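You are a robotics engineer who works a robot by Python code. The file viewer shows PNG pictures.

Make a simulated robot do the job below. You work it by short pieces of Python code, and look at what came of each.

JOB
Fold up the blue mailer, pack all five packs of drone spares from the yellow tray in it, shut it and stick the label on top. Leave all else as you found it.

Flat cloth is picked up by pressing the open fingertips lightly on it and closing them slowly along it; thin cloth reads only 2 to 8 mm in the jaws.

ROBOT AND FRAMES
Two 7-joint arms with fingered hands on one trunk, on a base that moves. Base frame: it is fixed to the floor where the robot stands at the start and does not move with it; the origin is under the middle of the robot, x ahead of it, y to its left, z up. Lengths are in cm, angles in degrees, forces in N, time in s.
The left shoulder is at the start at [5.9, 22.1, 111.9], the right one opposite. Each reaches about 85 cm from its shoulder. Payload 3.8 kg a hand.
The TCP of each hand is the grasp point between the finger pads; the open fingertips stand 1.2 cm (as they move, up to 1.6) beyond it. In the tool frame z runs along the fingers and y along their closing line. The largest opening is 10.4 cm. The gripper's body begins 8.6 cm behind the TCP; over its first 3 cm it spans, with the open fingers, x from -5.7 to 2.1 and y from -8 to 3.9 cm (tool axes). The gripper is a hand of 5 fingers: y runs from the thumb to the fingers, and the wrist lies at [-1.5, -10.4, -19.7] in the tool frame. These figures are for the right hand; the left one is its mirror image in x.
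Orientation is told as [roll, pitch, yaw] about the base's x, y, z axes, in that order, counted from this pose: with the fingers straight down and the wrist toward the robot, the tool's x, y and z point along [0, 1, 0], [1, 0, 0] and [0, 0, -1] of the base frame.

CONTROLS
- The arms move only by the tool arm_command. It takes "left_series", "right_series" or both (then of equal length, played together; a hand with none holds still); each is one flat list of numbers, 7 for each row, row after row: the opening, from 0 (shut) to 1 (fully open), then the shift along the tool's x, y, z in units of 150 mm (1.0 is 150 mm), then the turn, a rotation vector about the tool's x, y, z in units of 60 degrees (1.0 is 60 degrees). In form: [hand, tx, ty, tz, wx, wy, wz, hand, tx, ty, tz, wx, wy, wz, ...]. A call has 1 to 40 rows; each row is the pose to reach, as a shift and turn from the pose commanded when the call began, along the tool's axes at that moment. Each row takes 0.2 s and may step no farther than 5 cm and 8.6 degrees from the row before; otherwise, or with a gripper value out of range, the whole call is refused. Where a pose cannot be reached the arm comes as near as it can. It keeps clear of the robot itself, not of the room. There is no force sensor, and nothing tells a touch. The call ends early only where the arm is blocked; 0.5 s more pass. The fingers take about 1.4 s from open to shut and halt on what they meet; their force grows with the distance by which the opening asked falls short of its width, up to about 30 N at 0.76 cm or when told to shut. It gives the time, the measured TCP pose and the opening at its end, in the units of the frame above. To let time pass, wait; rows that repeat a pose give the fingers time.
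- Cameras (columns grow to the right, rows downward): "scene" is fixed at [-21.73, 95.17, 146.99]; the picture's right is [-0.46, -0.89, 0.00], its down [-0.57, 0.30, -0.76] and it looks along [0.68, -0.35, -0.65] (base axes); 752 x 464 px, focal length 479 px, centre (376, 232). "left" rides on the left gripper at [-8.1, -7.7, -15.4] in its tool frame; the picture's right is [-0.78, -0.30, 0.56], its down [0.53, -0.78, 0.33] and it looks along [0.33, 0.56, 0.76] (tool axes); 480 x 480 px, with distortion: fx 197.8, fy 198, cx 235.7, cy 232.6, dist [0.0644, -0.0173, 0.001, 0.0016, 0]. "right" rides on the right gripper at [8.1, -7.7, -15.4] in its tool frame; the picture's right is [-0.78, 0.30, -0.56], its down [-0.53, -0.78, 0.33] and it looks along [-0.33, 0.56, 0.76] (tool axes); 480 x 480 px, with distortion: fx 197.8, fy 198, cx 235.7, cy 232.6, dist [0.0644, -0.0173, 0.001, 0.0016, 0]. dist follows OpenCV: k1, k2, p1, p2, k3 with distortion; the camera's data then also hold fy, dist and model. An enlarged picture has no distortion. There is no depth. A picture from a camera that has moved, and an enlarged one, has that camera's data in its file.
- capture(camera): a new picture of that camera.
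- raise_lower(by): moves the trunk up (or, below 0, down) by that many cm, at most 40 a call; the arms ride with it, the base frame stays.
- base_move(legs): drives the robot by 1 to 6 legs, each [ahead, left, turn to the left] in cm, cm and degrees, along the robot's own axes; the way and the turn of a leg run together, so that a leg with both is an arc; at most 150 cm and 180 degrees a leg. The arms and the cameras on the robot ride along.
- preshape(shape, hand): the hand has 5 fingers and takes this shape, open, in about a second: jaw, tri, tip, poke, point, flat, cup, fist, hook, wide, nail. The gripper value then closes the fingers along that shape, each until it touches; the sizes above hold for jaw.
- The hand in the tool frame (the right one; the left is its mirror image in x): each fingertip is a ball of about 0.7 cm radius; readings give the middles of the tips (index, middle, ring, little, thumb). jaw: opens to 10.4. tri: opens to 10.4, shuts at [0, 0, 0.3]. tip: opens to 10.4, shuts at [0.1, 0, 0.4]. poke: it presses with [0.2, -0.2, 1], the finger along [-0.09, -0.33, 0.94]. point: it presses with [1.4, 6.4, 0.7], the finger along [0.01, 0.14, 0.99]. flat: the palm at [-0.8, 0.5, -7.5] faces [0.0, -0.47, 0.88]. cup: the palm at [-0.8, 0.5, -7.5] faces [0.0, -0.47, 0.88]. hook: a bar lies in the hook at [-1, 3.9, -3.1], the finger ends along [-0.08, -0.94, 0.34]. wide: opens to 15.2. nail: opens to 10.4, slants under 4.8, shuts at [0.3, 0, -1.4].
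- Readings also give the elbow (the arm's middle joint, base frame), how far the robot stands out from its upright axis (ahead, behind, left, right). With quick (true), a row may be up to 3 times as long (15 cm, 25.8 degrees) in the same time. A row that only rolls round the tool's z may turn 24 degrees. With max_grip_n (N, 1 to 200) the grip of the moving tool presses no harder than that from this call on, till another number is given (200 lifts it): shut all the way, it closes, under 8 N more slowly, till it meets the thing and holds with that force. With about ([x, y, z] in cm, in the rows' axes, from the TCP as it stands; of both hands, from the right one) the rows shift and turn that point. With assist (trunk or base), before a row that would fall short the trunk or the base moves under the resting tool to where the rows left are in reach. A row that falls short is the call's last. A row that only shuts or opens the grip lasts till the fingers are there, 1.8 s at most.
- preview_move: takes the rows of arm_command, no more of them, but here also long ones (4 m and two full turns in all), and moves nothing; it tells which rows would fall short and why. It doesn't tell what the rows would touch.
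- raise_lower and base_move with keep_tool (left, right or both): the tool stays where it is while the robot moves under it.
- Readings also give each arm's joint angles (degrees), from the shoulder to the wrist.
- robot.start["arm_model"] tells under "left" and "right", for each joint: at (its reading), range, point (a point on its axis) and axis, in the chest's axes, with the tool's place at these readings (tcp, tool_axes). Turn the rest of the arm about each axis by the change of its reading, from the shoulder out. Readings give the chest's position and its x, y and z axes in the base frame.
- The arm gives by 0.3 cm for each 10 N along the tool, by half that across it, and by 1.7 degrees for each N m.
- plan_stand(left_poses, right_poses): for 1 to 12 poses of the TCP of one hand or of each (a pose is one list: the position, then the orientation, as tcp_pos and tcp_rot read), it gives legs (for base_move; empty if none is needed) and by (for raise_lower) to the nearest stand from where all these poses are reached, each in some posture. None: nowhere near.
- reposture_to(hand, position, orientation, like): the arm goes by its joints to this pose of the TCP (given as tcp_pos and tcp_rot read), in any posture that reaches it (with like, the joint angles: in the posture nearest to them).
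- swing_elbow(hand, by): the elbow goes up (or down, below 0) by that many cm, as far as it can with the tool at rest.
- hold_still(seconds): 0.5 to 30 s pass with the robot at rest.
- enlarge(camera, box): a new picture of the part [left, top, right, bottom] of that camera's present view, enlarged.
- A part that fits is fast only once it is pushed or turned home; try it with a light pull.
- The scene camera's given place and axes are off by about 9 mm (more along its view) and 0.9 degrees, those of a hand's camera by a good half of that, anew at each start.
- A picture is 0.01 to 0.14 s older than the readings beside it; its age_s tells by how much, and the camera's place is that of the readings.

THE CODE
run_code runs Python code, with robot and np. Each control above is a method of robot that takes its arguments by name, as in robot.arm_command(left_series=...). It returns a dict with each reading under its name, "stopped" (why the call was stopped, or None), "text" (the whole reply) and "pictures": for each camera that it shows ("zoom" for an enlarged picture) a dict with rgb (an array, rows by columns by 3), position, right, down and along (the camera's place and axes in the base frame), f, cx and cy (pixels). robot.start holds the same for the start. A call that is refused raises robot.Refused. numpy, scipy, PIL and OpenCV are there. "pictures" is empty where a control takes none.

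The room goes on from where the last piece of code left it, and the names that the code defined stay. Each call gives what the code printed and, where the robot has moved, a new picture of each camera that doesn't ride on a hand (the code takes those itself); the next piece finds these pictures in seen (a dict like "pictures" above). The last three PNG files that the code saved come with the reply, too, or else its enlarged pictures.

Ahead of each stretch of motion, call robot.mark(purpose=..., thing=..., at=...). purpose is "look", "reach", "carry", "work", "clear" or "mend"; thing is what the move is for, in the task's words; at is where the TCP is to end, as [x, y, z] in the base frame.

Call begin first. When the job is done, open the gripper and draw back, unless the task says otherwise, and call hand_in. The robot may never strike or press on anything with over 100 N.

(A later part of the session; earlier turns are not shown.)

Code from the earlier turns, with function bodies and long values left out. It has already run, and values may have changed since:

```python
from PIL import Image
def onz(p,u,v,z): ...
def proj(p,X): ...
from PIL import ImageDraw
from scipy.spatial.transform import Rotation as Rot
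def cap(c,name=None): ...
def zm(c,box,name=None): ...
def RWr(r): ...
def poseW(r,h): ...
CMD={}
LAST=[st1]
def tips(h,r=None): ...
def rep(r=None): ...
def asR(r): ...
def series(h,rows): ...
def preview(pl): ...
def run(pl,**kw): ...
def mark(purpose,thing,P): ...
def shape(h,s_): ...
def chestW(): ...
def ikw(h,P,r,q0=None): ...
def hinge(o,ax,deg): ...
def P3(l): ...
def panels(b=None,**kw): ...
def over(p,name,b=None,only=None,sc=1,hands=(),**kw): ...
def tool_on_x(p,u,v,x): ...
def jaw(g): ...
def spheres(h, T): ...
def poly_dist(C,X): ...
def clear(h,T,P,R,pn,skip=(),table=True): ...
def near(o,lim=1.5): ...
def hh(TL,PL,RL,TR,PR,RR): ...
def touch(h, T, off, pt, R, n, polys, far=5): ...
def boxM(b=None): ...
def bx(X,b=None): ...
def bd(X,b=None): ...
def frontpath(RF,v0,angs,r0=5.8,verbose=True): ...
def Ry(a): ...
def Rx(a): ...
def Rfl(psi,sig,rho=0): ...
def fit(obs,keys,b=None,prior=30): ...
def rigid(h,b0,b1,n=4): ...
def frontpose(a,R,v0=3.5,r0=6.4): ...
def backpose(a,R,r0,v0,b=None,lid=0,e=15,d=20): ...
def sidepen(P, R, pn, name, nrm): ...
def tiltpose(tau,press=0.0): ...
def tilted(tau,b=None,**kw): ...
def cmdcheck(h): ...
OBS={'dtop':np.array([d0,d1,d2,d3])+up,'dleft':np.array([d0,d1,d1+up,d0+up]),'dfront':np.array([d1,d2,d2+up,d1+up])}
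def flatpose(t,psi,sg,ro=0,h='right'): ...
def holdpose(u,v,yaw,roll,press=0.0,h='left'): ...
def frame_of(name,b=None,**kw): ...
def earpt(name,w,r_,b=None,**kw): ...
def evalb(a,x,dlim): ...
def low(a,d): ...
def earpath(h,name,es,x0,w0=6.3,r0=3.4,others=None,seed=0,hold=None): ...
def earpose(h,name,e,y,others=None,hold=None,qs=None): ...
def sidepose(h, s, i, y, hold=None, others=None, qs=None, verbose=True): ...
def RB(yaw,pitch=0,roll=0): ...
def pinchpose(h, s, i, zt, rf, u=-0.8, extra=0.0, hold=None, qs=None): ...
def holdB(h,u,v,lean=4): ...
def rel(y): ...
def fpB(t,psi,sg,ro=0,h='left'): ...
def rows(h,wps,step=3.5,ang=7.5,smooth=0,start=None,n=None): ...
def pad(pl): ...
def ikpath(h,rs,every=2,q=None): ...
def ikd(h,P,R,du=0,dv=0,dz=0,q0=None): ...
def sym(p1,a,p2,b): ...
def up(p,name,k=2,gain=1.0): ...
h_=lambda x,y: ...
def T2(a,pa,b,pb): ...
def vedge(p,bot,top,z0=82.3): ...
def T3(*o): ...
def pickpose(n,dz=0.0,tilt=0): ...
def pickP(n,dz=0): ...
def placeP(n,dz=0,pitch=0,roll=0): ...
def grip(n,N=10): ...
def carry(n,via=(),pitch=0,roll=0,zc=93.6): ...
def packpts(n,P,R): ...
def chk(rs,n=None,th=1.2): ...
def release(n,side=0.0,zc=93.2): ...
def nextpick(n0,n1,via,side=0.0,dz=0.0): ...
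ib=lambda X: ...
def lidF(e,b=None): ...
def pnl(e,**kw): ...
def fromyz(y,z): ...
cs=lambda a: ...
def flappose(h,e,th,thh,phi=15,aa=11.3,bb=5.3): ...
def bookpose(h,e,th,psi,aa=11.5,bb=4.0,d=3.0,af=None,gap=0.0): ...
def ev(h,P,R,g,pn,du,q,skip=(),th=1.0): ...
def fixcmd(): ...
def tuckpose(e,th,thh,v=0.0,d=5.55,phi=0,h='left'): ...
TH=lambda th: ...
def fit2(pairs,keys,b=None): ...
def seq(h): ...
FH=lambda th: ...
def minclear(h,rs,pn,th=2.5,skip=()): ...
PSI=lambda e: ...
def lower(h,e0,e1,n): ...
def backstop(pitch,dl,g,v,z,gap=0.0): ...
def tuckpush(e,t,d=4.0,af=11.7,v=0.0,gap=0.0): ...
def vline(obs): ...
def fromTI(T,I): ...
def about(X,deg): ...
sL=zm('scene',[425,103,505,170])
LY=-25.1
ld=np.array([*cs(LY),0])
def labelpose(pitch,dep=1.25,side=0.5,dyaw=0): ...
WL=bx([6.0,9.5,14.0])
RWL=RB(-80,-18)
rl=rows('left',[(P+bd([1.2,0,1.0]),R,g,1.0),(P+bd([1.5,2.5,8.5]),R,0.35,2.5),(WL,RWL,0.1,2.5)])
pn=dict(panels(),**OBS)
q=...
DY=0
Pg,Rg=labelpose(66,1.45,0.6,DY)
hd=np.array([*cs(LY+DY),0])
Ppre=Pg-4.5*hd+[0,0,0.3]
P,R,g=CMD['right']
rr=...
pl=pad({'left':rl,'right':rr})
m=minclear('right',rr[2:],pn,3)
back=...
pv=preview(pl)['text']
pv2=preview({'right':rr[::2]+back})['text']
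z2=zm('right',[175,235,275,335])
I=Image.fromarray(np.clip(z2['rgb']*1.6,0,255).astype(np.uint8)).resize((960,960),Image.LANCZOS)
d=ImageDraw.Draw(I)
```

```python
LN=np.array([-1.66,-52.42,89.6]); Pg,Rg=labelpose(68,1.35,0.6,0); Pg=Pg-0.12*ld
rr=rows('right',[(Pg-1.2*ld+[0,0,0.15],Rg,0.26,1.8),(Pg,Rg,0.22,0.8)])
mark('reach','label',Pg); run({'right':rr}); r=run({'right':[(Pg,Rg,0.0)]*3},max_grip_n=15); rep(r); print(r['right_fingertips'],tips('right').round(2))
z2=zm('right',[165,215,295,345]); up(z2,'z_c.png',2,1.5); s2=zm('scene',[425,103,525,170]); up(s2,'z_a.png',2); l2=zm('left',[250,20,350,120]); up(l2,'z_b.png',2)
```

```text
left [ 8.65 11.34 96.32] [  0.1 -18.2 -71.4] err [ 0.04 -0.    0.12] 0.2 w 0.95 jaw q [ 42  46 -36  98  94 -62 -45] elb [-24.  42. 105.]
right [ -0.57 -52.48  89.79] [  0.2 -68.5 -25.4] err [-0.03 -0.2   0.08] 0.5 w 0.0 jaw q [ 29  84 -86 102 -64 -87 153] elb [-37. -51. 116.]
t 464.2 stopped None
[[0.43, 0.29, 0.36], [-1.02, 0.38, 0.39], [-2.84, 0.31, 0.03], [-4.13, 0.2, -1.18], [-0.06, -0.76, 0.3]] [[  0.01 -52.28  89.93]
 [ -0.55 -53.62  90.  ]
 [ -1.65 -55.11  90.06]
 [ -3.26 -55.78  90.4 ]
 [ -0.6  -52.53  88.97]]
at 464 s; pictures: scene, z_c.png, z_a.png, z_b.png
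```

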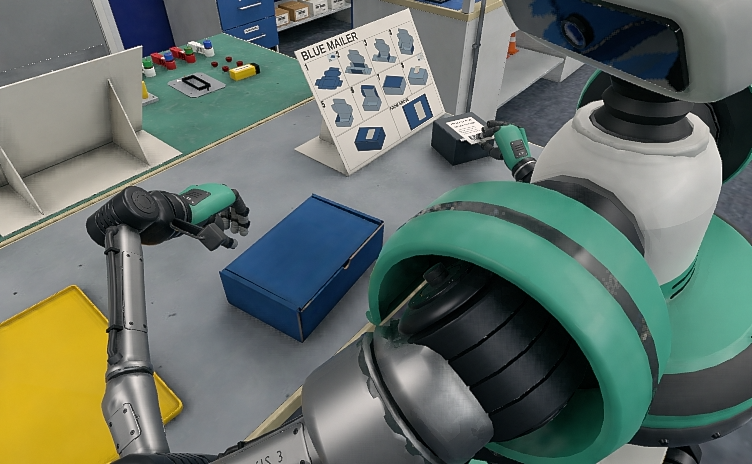

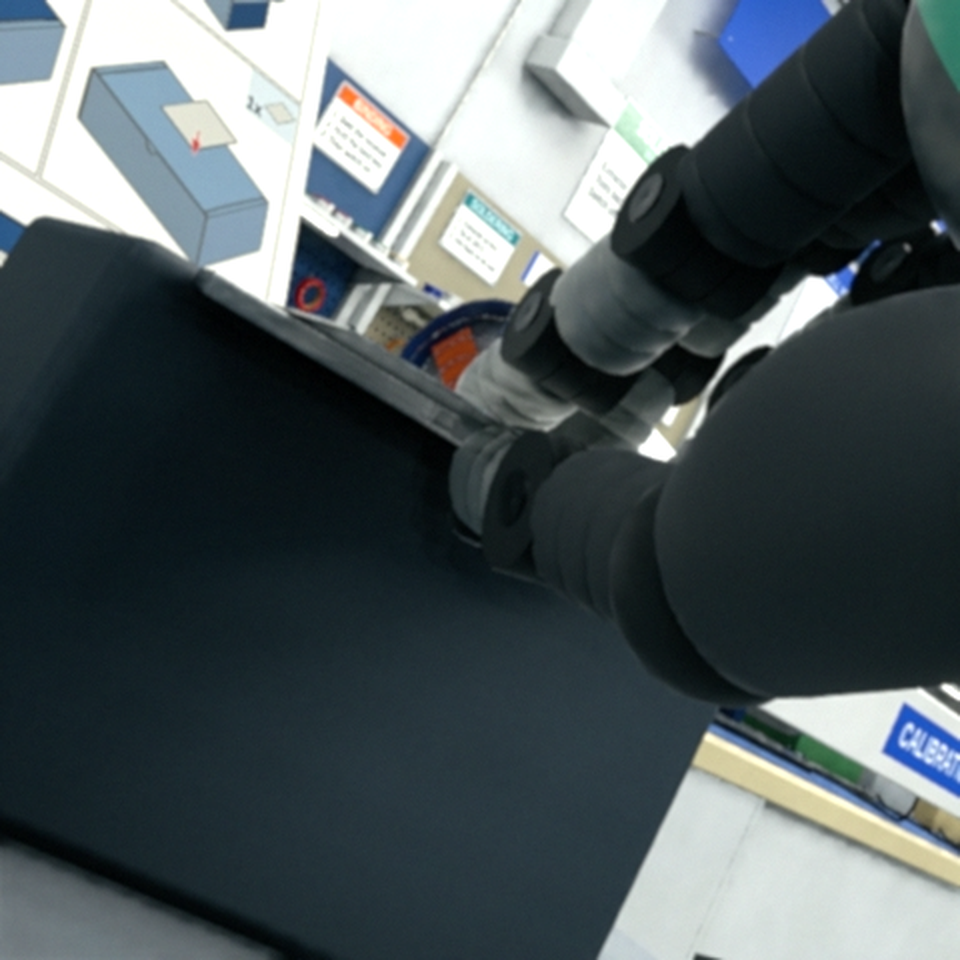

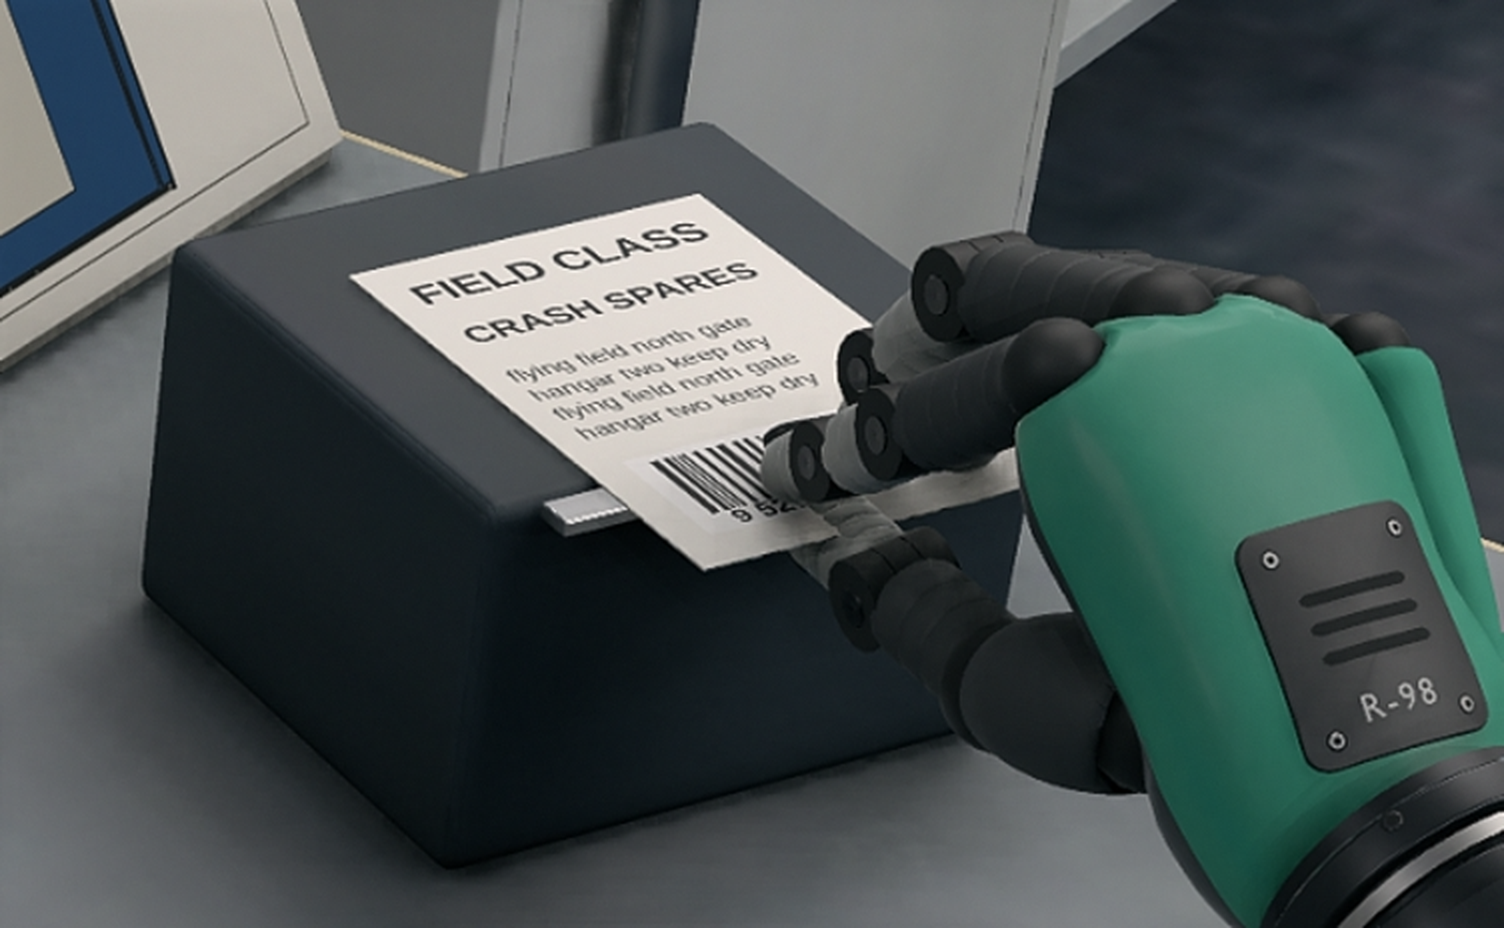

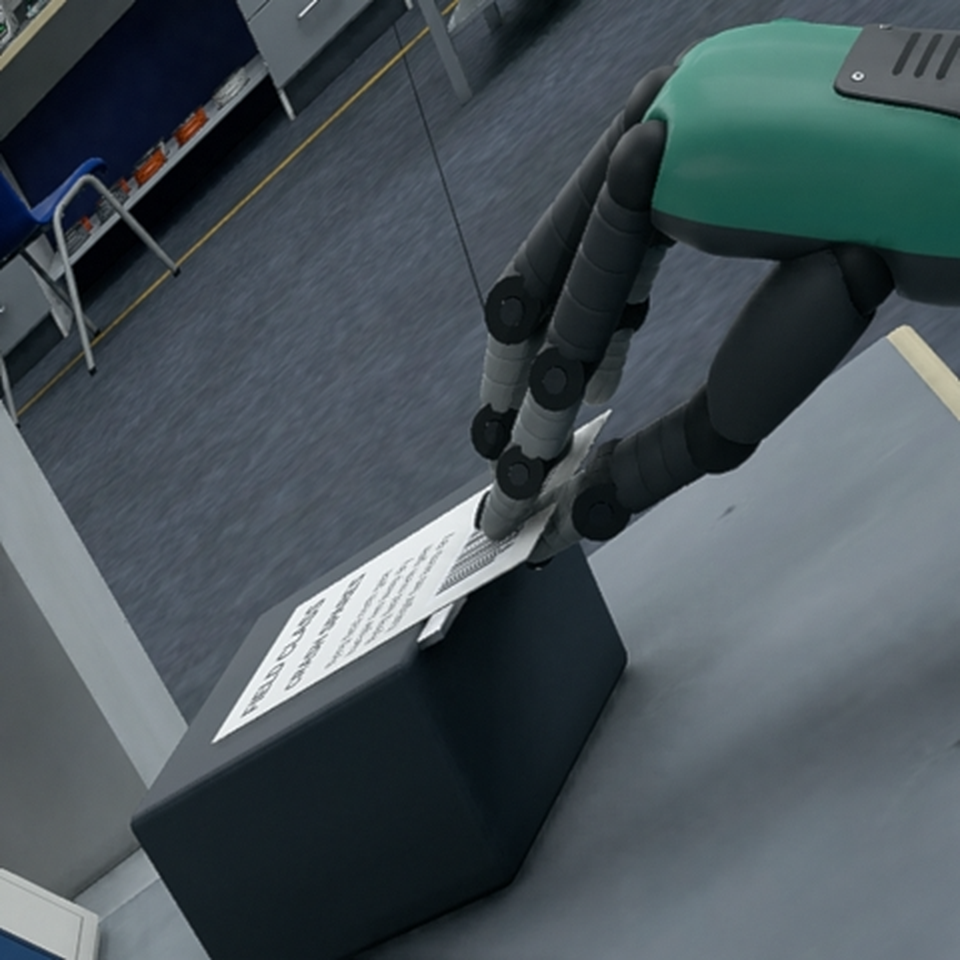

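```python
dirp=-0.6*ld+np.array([0,0,0.8])
rr=[(Pg+k*dirp,Rg,0.0) for k in (0.3,0.7,1.2,1.9,2.8,3.8)]
mark('carry','label',bx([-4.2,-1.3,10.5])); r=run({'right':rr}); rep(r); print(r['right_fingertips'])
z2=zm('right',[120,180,320,380]); up(z2,'z_c.png',2,1.5); s2=zm('scene',[425,93,535,170]); up(s2,'z_a.png',2); l2=zm('left',[250,20,350,120]); up(l2,'z_b.png',2)
```

```text
left [ 8.66 11.31 96.32] [  0.1 -18.2 -71.4] err [ 0.04 -0.04  0.12] 0.2 w 0.95 jaw q [ 42  46 -36  98  94 -62 -45] elb [-24.  42. 105.]
right [ -2.47 -51.22  92.82] [  0.6 -68.2 -25.7] err [0.13 0.09 0.07] 0.3 w 0.0 jaw q [ 28  91 -86 111 -64 -89 151] elb [-38. -52. 119.]
t 465.8 stopped None
[[0.43, 0.29, 0.36], [-1.18, 0.28, 0.36], [-2.8, 0.1, 0.05], [-4.13, 0.2, -1.18], [-0.09, -0.69, 0.36]]
at 466 s; pictures: scene, z_c.png, z_a.png, z_b.png
```

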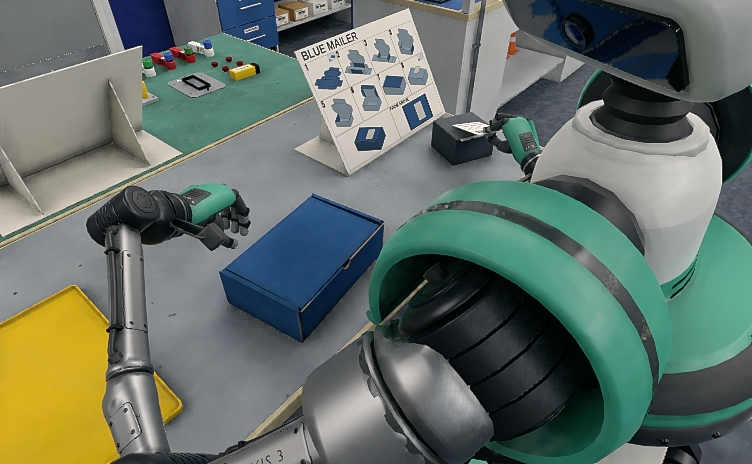

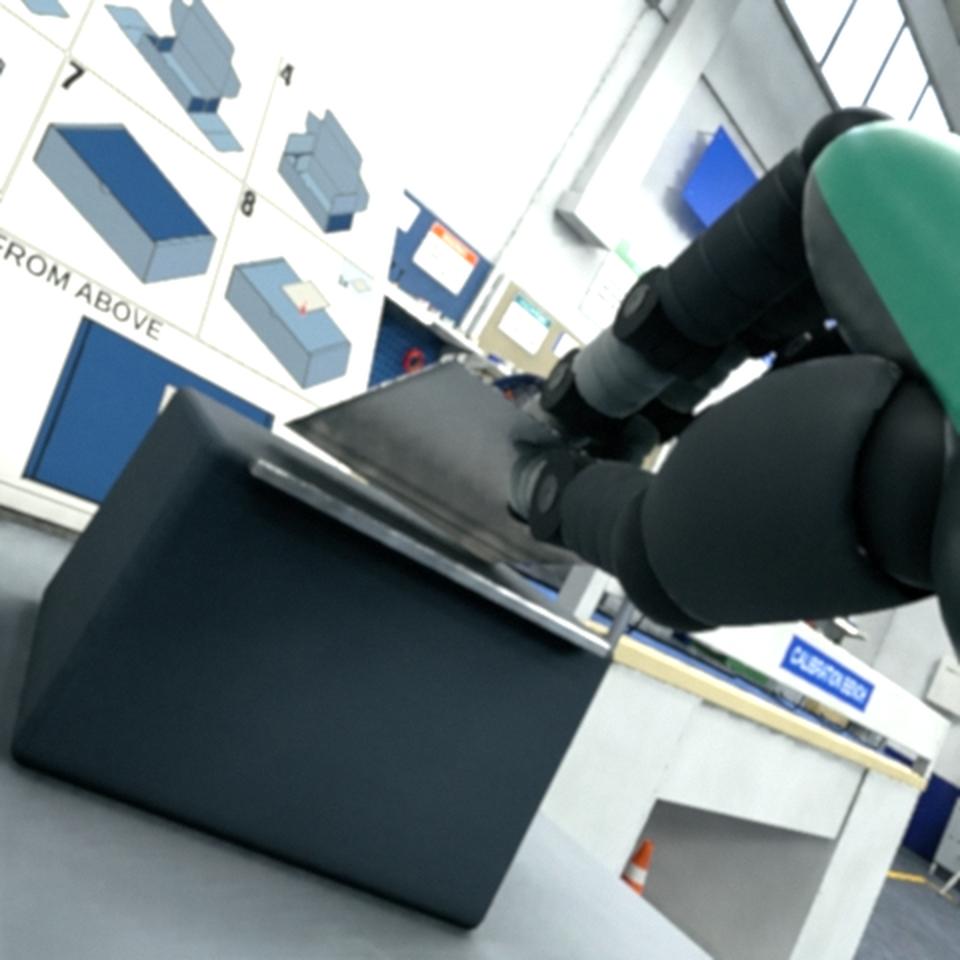

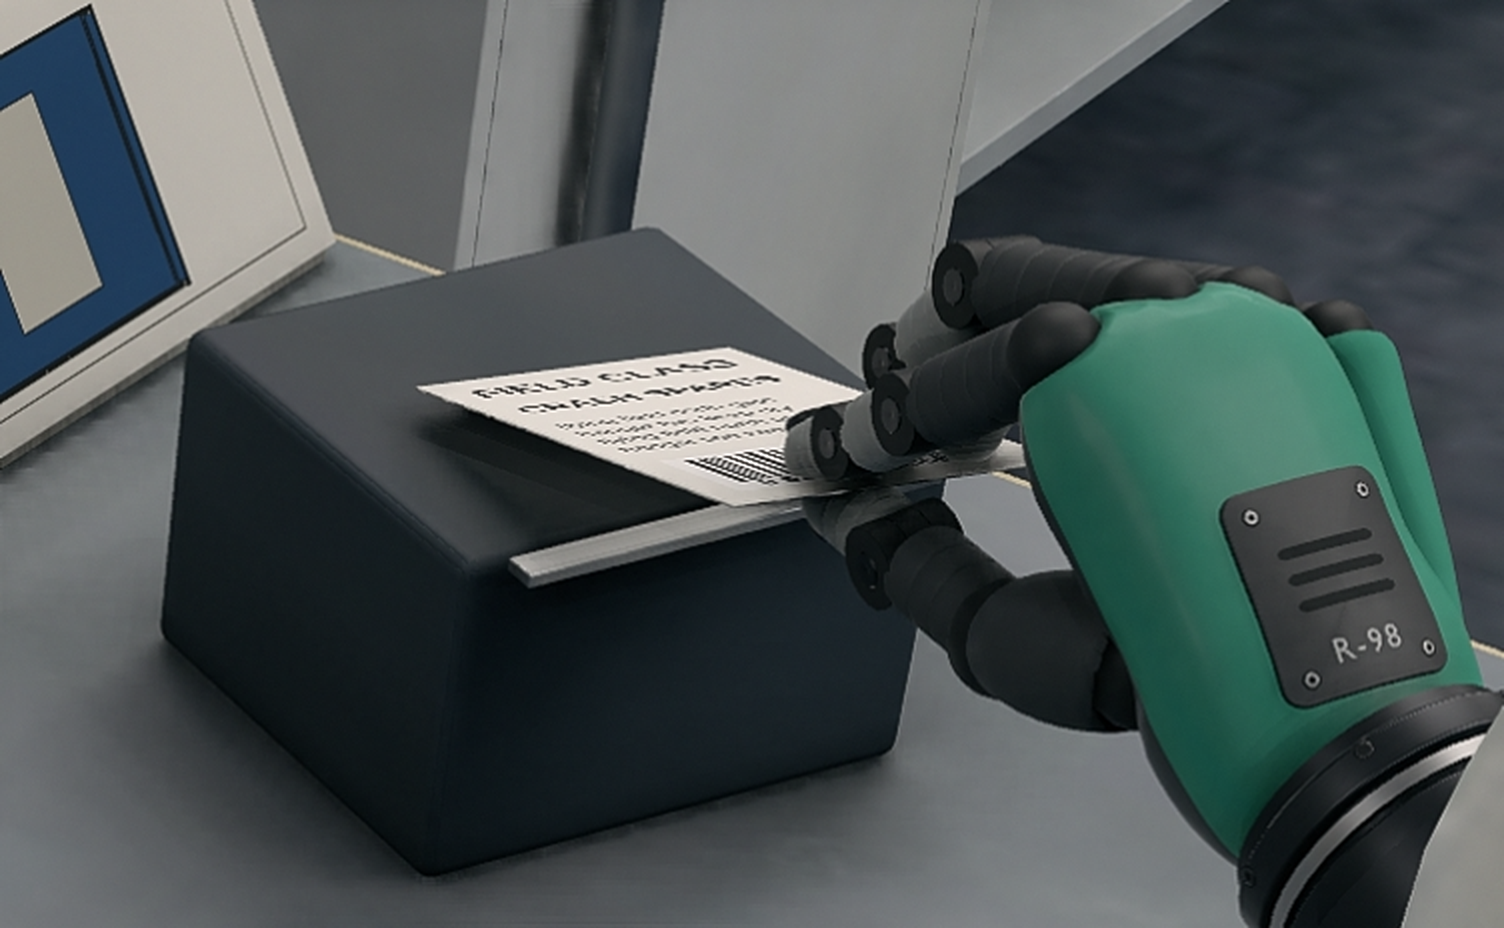

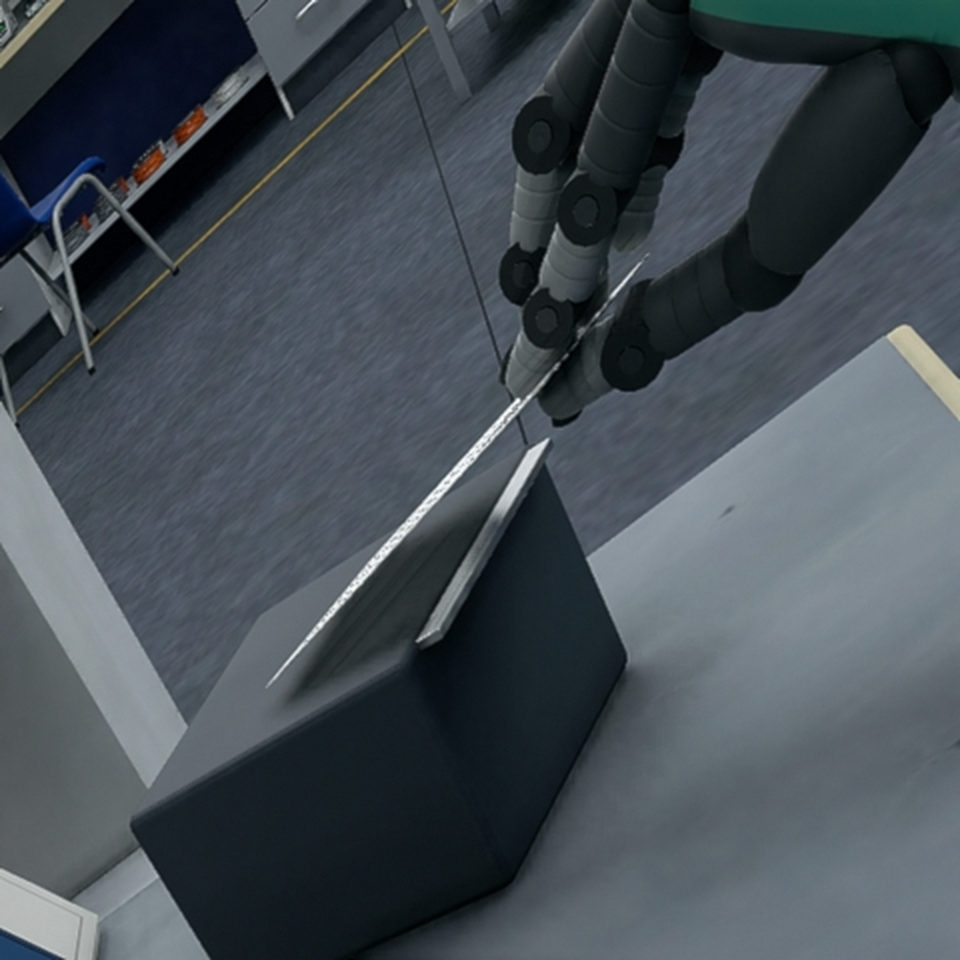

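```python
P,R,g=CMD['right']; Ph=bx([-4.4,-1.3,13.2]); Rh=RB(0,-68)
rr=rows('right',[(P+[-0.8,0.8,2.5],R,0,1.5),(np.array([-2.5,-40,96.3]),RWr([0,-68,-17]),0,3),(np.array([1,-20,96.5]),RWr([0,-68,-2]),0,3),(Ph+bd([0,-2,0.6]),Rh,0,3),(Ph,Rh,0,1.5)],smooth=1)
pv=preview({'right':rr})['text']; print(len(rr),pv[:100],minclear('right',rr,dict(panels(),**OBS),3))
if 'every row' in pv:
    r=run({'right':rr}); rep(r); print(r['right_fingertips'])
    s2=zm('scene',[260,195,400,300]); up(s2,'z_a.png',2); l2=zm('left',[235,100,425,290]); up(l2,'z_b.png',2); z2=zm('right',[120,180,320,380]); up(z2,'z_c.png',2,1.5)
```

```text
20 rows: every row is in reach
right fingertips at the last pose, as now bent (base frame): [[37.8, 73.4, 95.6], [38.6, 72.0, 95.7], [39.1, 70.4, 95.6], [38.9, 68.7, 96.1], [37.6, 72.8, 94.7]]
20 every row is in reach
right fingertips at the last pose, as now bent (base frame): [[37.8, 73.4, 95. {}
left [ 8.67 11.33 96.32] [  0.1 -18.2 -71.4] err [ 0.05 -0.02  0.12] 0.2 w 0.95 jaw q [ 42  46 -36  98  94 -62 -45] elb [-24.  42. 105.]
right [ 0.19 -0.77 95.3 ] [  0.1 -68.4   8.6] err [ 0.25  0.11 -0.1 ] 0.4 w 0.0 jaw q [ 37  37 -91 119 -74 -80 101] elb [-25. -37. 100.]
t 470.3 stopped None
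[[0.43, 0.29, 0.36], [-1.12, 0.4, 0.43], [-2.78, 0.27, 0.0], [-4.13, 0.2, -1.18], [-0.09, -0.69, 0.36]]
at 470 s; pictures: scene, z_a.png, z_b.png, z_c.png
```

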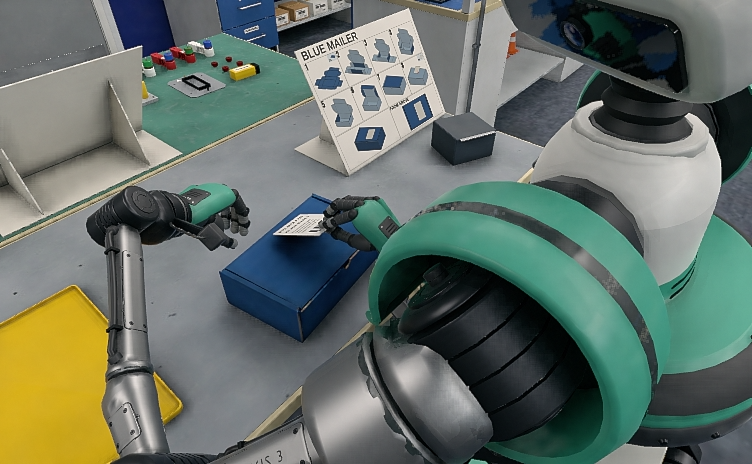

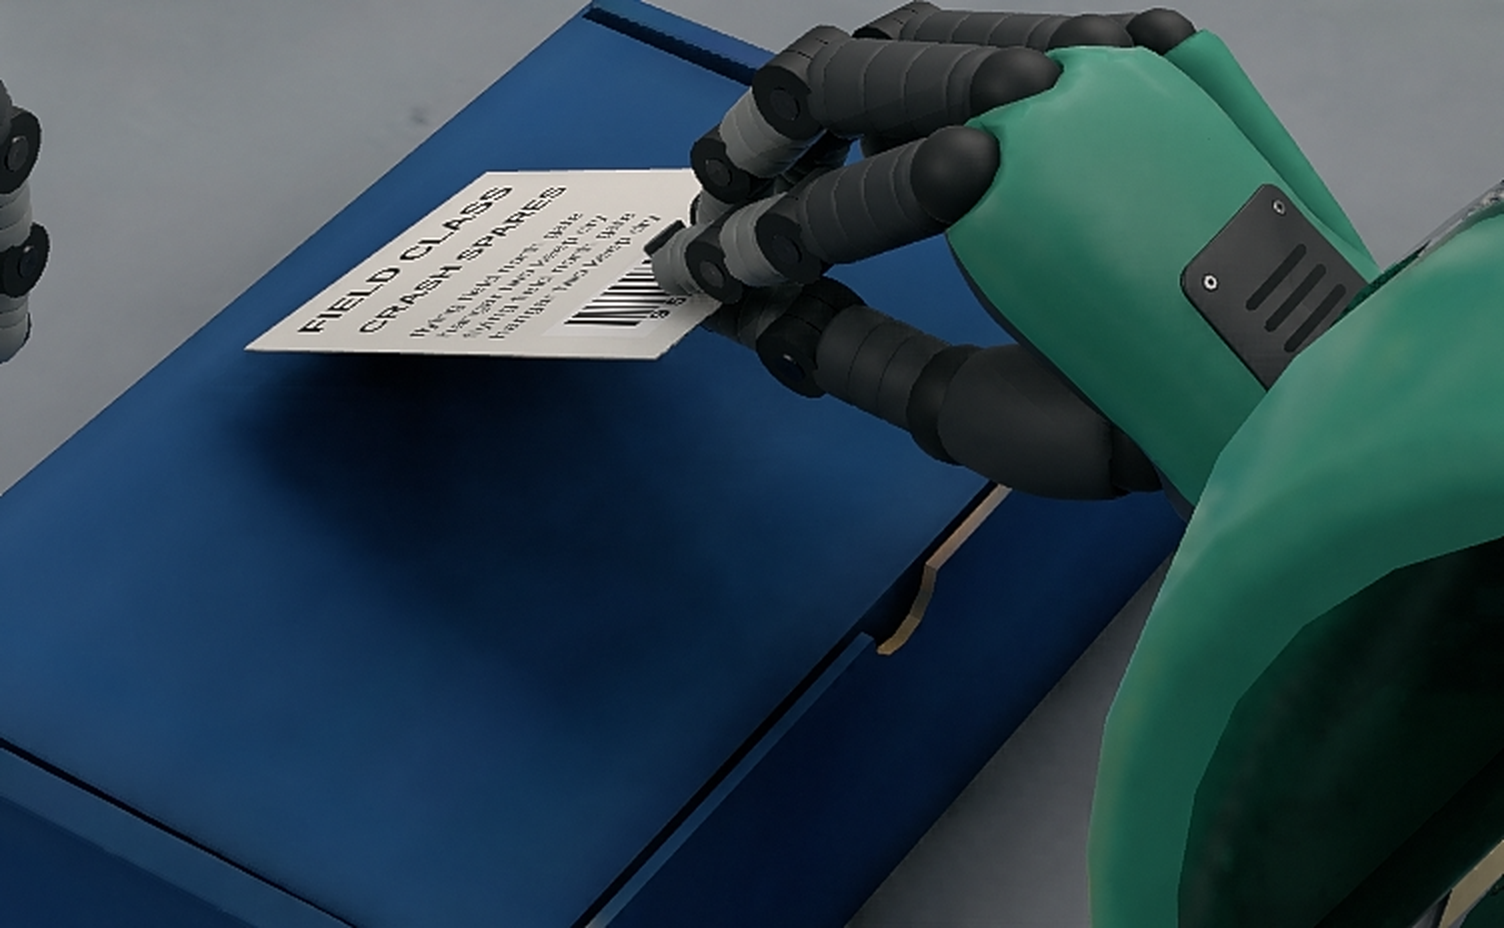

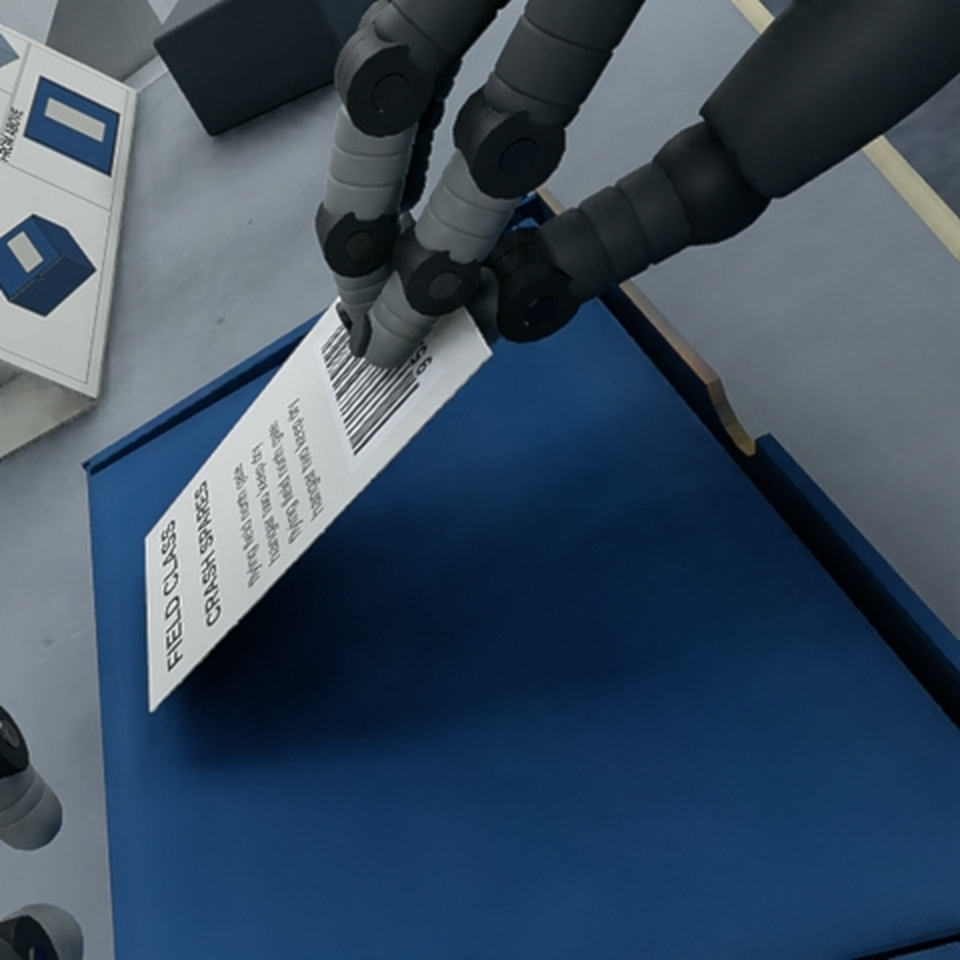

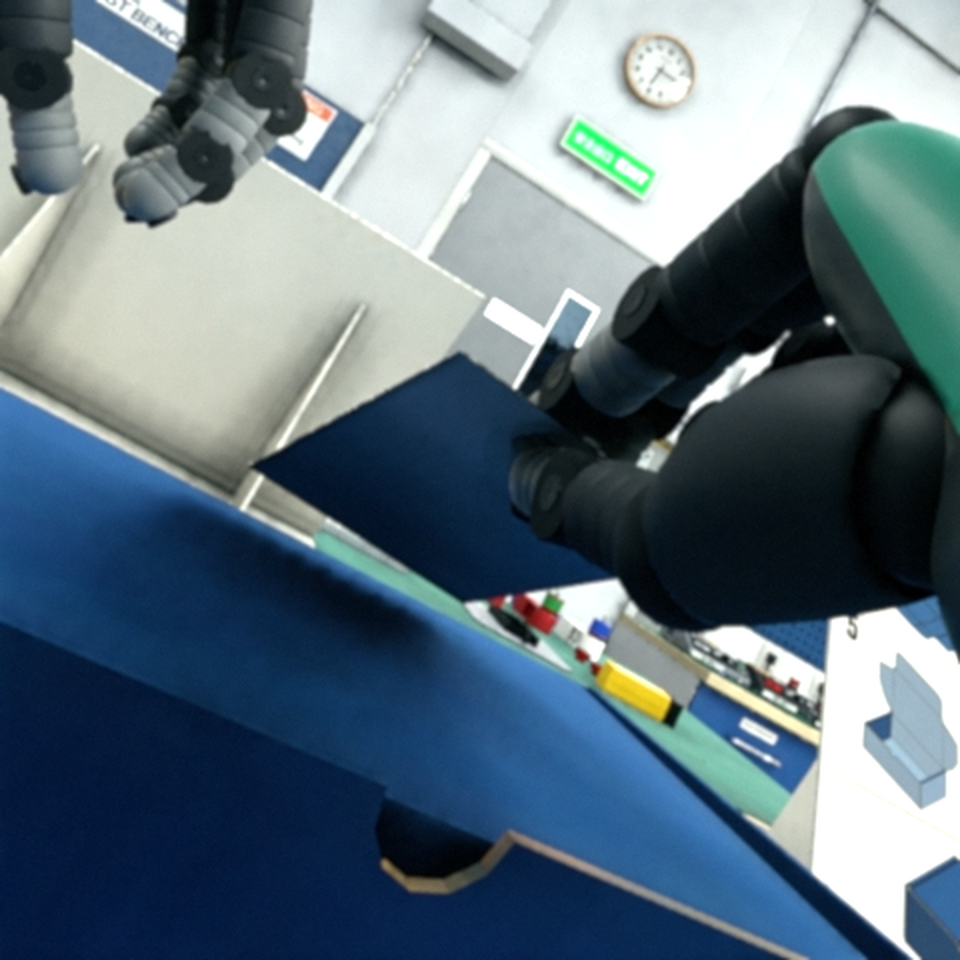

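```python
FL_=T3((s2,h_(245,349)),(l2,h_(151,712)),(z2,h_(250,466))); FR_=T3((s2,h_(486,172)),(l2,h_(145,538)),(z2,h_(462,601))); NL_=T3((s2,h_(659,359)),(l2,h_(493,353)),(z2,h_(461,353)))
Rb,tb=boxM()
for n_,x in (('far left',FL_),('far right',FR_),('near left',NL_)): print(n_,ib(x[0]).round(2),x[1])
print(np.linalg.norm(FL_[0]-FR_[0]),np.linalg.norm(FL_[0]-NL_[0])); print('tips',ib(tips('right')).round(2))
print('lid front',[ib(onz(s2,*h_(*x),82.2+z_)).round(2) for x in [(800,680)] for z_ in (7.5,7.8)])
over(s2,'z_a.png',only=('front','lid','sL','sR'),sc=2)
```

```text
far left [5.39 2.13 9.3 ] 0.12
far right [ 5.24 -5.37  8.79] 0.04
near left [-5.16  1.99 13.69] 0.07
7.5202792501342675 11.426473646755591
tips [[-3.69 -0.8  13.24]
 [-3.58 -2.35 13.31]
 [-4.03 -4.01 13.35]
 [-5.15 -5.37 13.72]
 [-4.05 -1.32 12.33]]
lid front [array([-8.32,  2.6 ,  7.5 ]), array([-8.5 ,  2.84,  7.8 ])]
at 470 s; pictures: z_a.png
```

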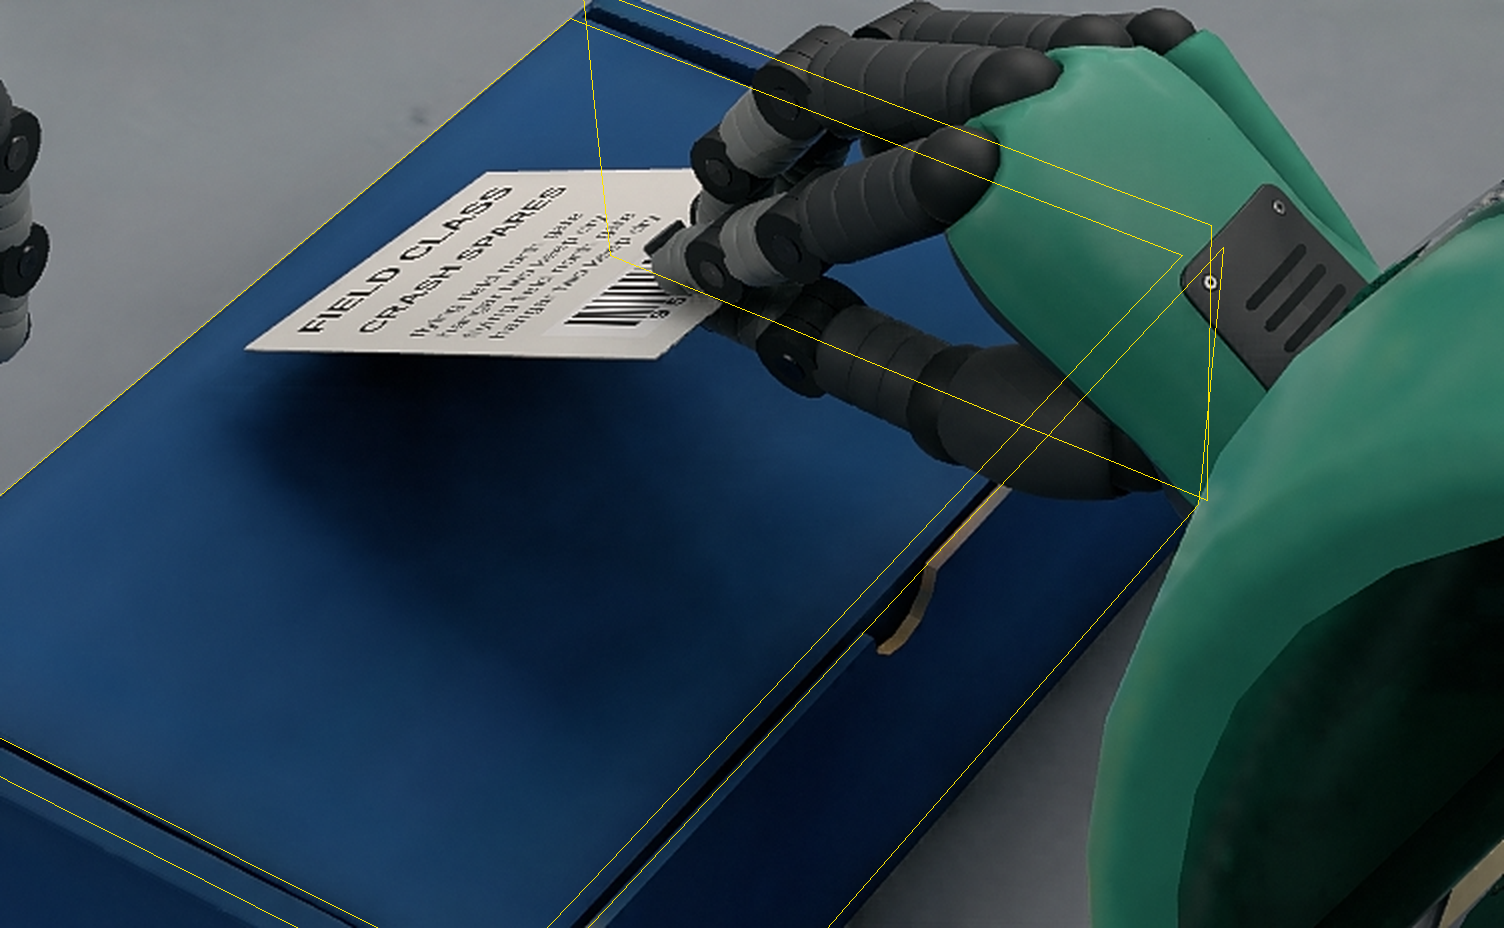

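```python
Pm,Rm=poseW(LAST[0],'right'); err=Pm-CMD['right'][0]
loc=lambda X:Rm.T@(X-Pm); Lfar=loc((FL_[0]+FR_[0])/2); print(Lfar.round(2),loc(FL_[0]).round(2),loc(FR_[0]).round(2),loc(NL_[0]).round(2))
R1_=Rot.from_rotvec(Rb[:,0]*np.radians(-3.6)).as_matrix()@RB(-0.6,-71)
print('level check',ib(Pm+R1_@loc(FL_[0])).round(2),ib(Pm+R1_@loc(FR_[0])).round(2))
zt=9.75; reach=np.sqrt(np.linalg.norm(Lfar[1:])**2-(zt-7.85)**2); dv=(Rb.T@(R1_@Lfar))[1]
P1_=bx([5.7-reach,-2.05-dv,zt])-err*[1,1,0]; print(ib(P1_).round(2),near(clear('right',jaw(0),P1_,R1_,panels()),2))
P,R,g=CMD['right']; rr=rows('right',[((P+P1_)/2+[0,0,0.3]+0.12*Rb[:,0],R1_,0,1.0),(P1_,R1_,0,0.6)])
RLp=RB(-90,0); GLp=0.42; pin=lambda u_,z_:bx([u_,-2.05,z_])
rl=rows('left',[(pin(4.8,13.5)+bd([0,3,0]),RLp,GLp,2.5),(pin(4.4,10.6),RLp,GLp,1.5)])
pl=pad({'left':rl,'right':rr}); pv=preview(pl)['text']; d_=min(hh(jaw(a_[2]),a_[0],a_[1],jaw(0),b_[0],b_[1])[0] for a_,b_ in zip(pl['left'],pl['right'])); print(len(rl),len(rr),pv[:50],d_)
if 'every row' in pv and d_>2:
    mark('carry','label',P1_); r=run(pl); rep(r); print('tips',ib(tips('right')).round(2),ib(tips('left')).round(2))
    s2=zm('scene',[260,195,400,300]); up(s2,'z_a.png',2); l2=zm('left',[200,130,420,350]); up(l2,'z_b.png',2); z2=zm('right',[120,180,320,380]); up(z2,'z_c.png',2,1.5)
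```

```text
[-0.41 -0.29 10.28] [ 3.34 -0.03 10.26] [-4.16 -0.56 10.29] [ 3.22  0.17 -1.16]
level check [5.59 1.79 9.54] [ 5.37 -5.73  9.5 ]
[-4.67 -1.38  9.75] {'front': (0.6, 'th'), 'lid': (0.2, 'th'), 'tuck': (0.5, 'th')}
7 rows: every row is in reach
left fingertips at the last pose, as now bent (base frame): [[45.7, 75.4, 92.5], [47.2, 76.3, 92.5], [48.6, 77.0, 92.9], [50.0, 77.6, 94.1], [45.0, 77.8, 92.6]]
right fingertips at the last pose, as now bent (base frame): [[37.6, 73.2, 92.2], [38.4, 71.9, 92.4], [38.9, 70.2, 92.4], [38.6, 68.5, 92.9], [37.5, 72.6, 91.3]]
7 5 every row is in reach
left fingertips at the last  6.8
left [ 8.97 -0.37 92.9 ] [ -0.   -0.2 -81.5] err [ 0.22 -0.06  0.1 ] 0.2 w 4.29 jaw q [ 59  24 -54  84  77 -74 -37] elb [-16.  31. 106.]
right [-0.22 -0.79 92.06] [-10.4 -71.1  18.2] err [0.1  0.21 0.11] 0.6 w 0.0 jaw q [ 36  35 -93 111 -81 -81 104] elb [-26. -37.  99.]
t 472.2 stopped None
tips [[-4.1  -0.75  9.99]
 [-4.01 -2.29 10.17]
 [-4.46 -3.95 10.28]
 [-5.61 -5.27 10.67]
 [-4.42 -1.32  9.1 ]] [[ 4.03 -4.94 10.3 ]
 [ 5.69 -5.03 10.35]
 [ 7.23 -5.02 10.69]
 [ 8.8  -5.26 11.91]
 [ 4.6   0.81 10.36]]
at 472 s; pictures: scene, z_a.png, z_b.png, z_c.png
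```

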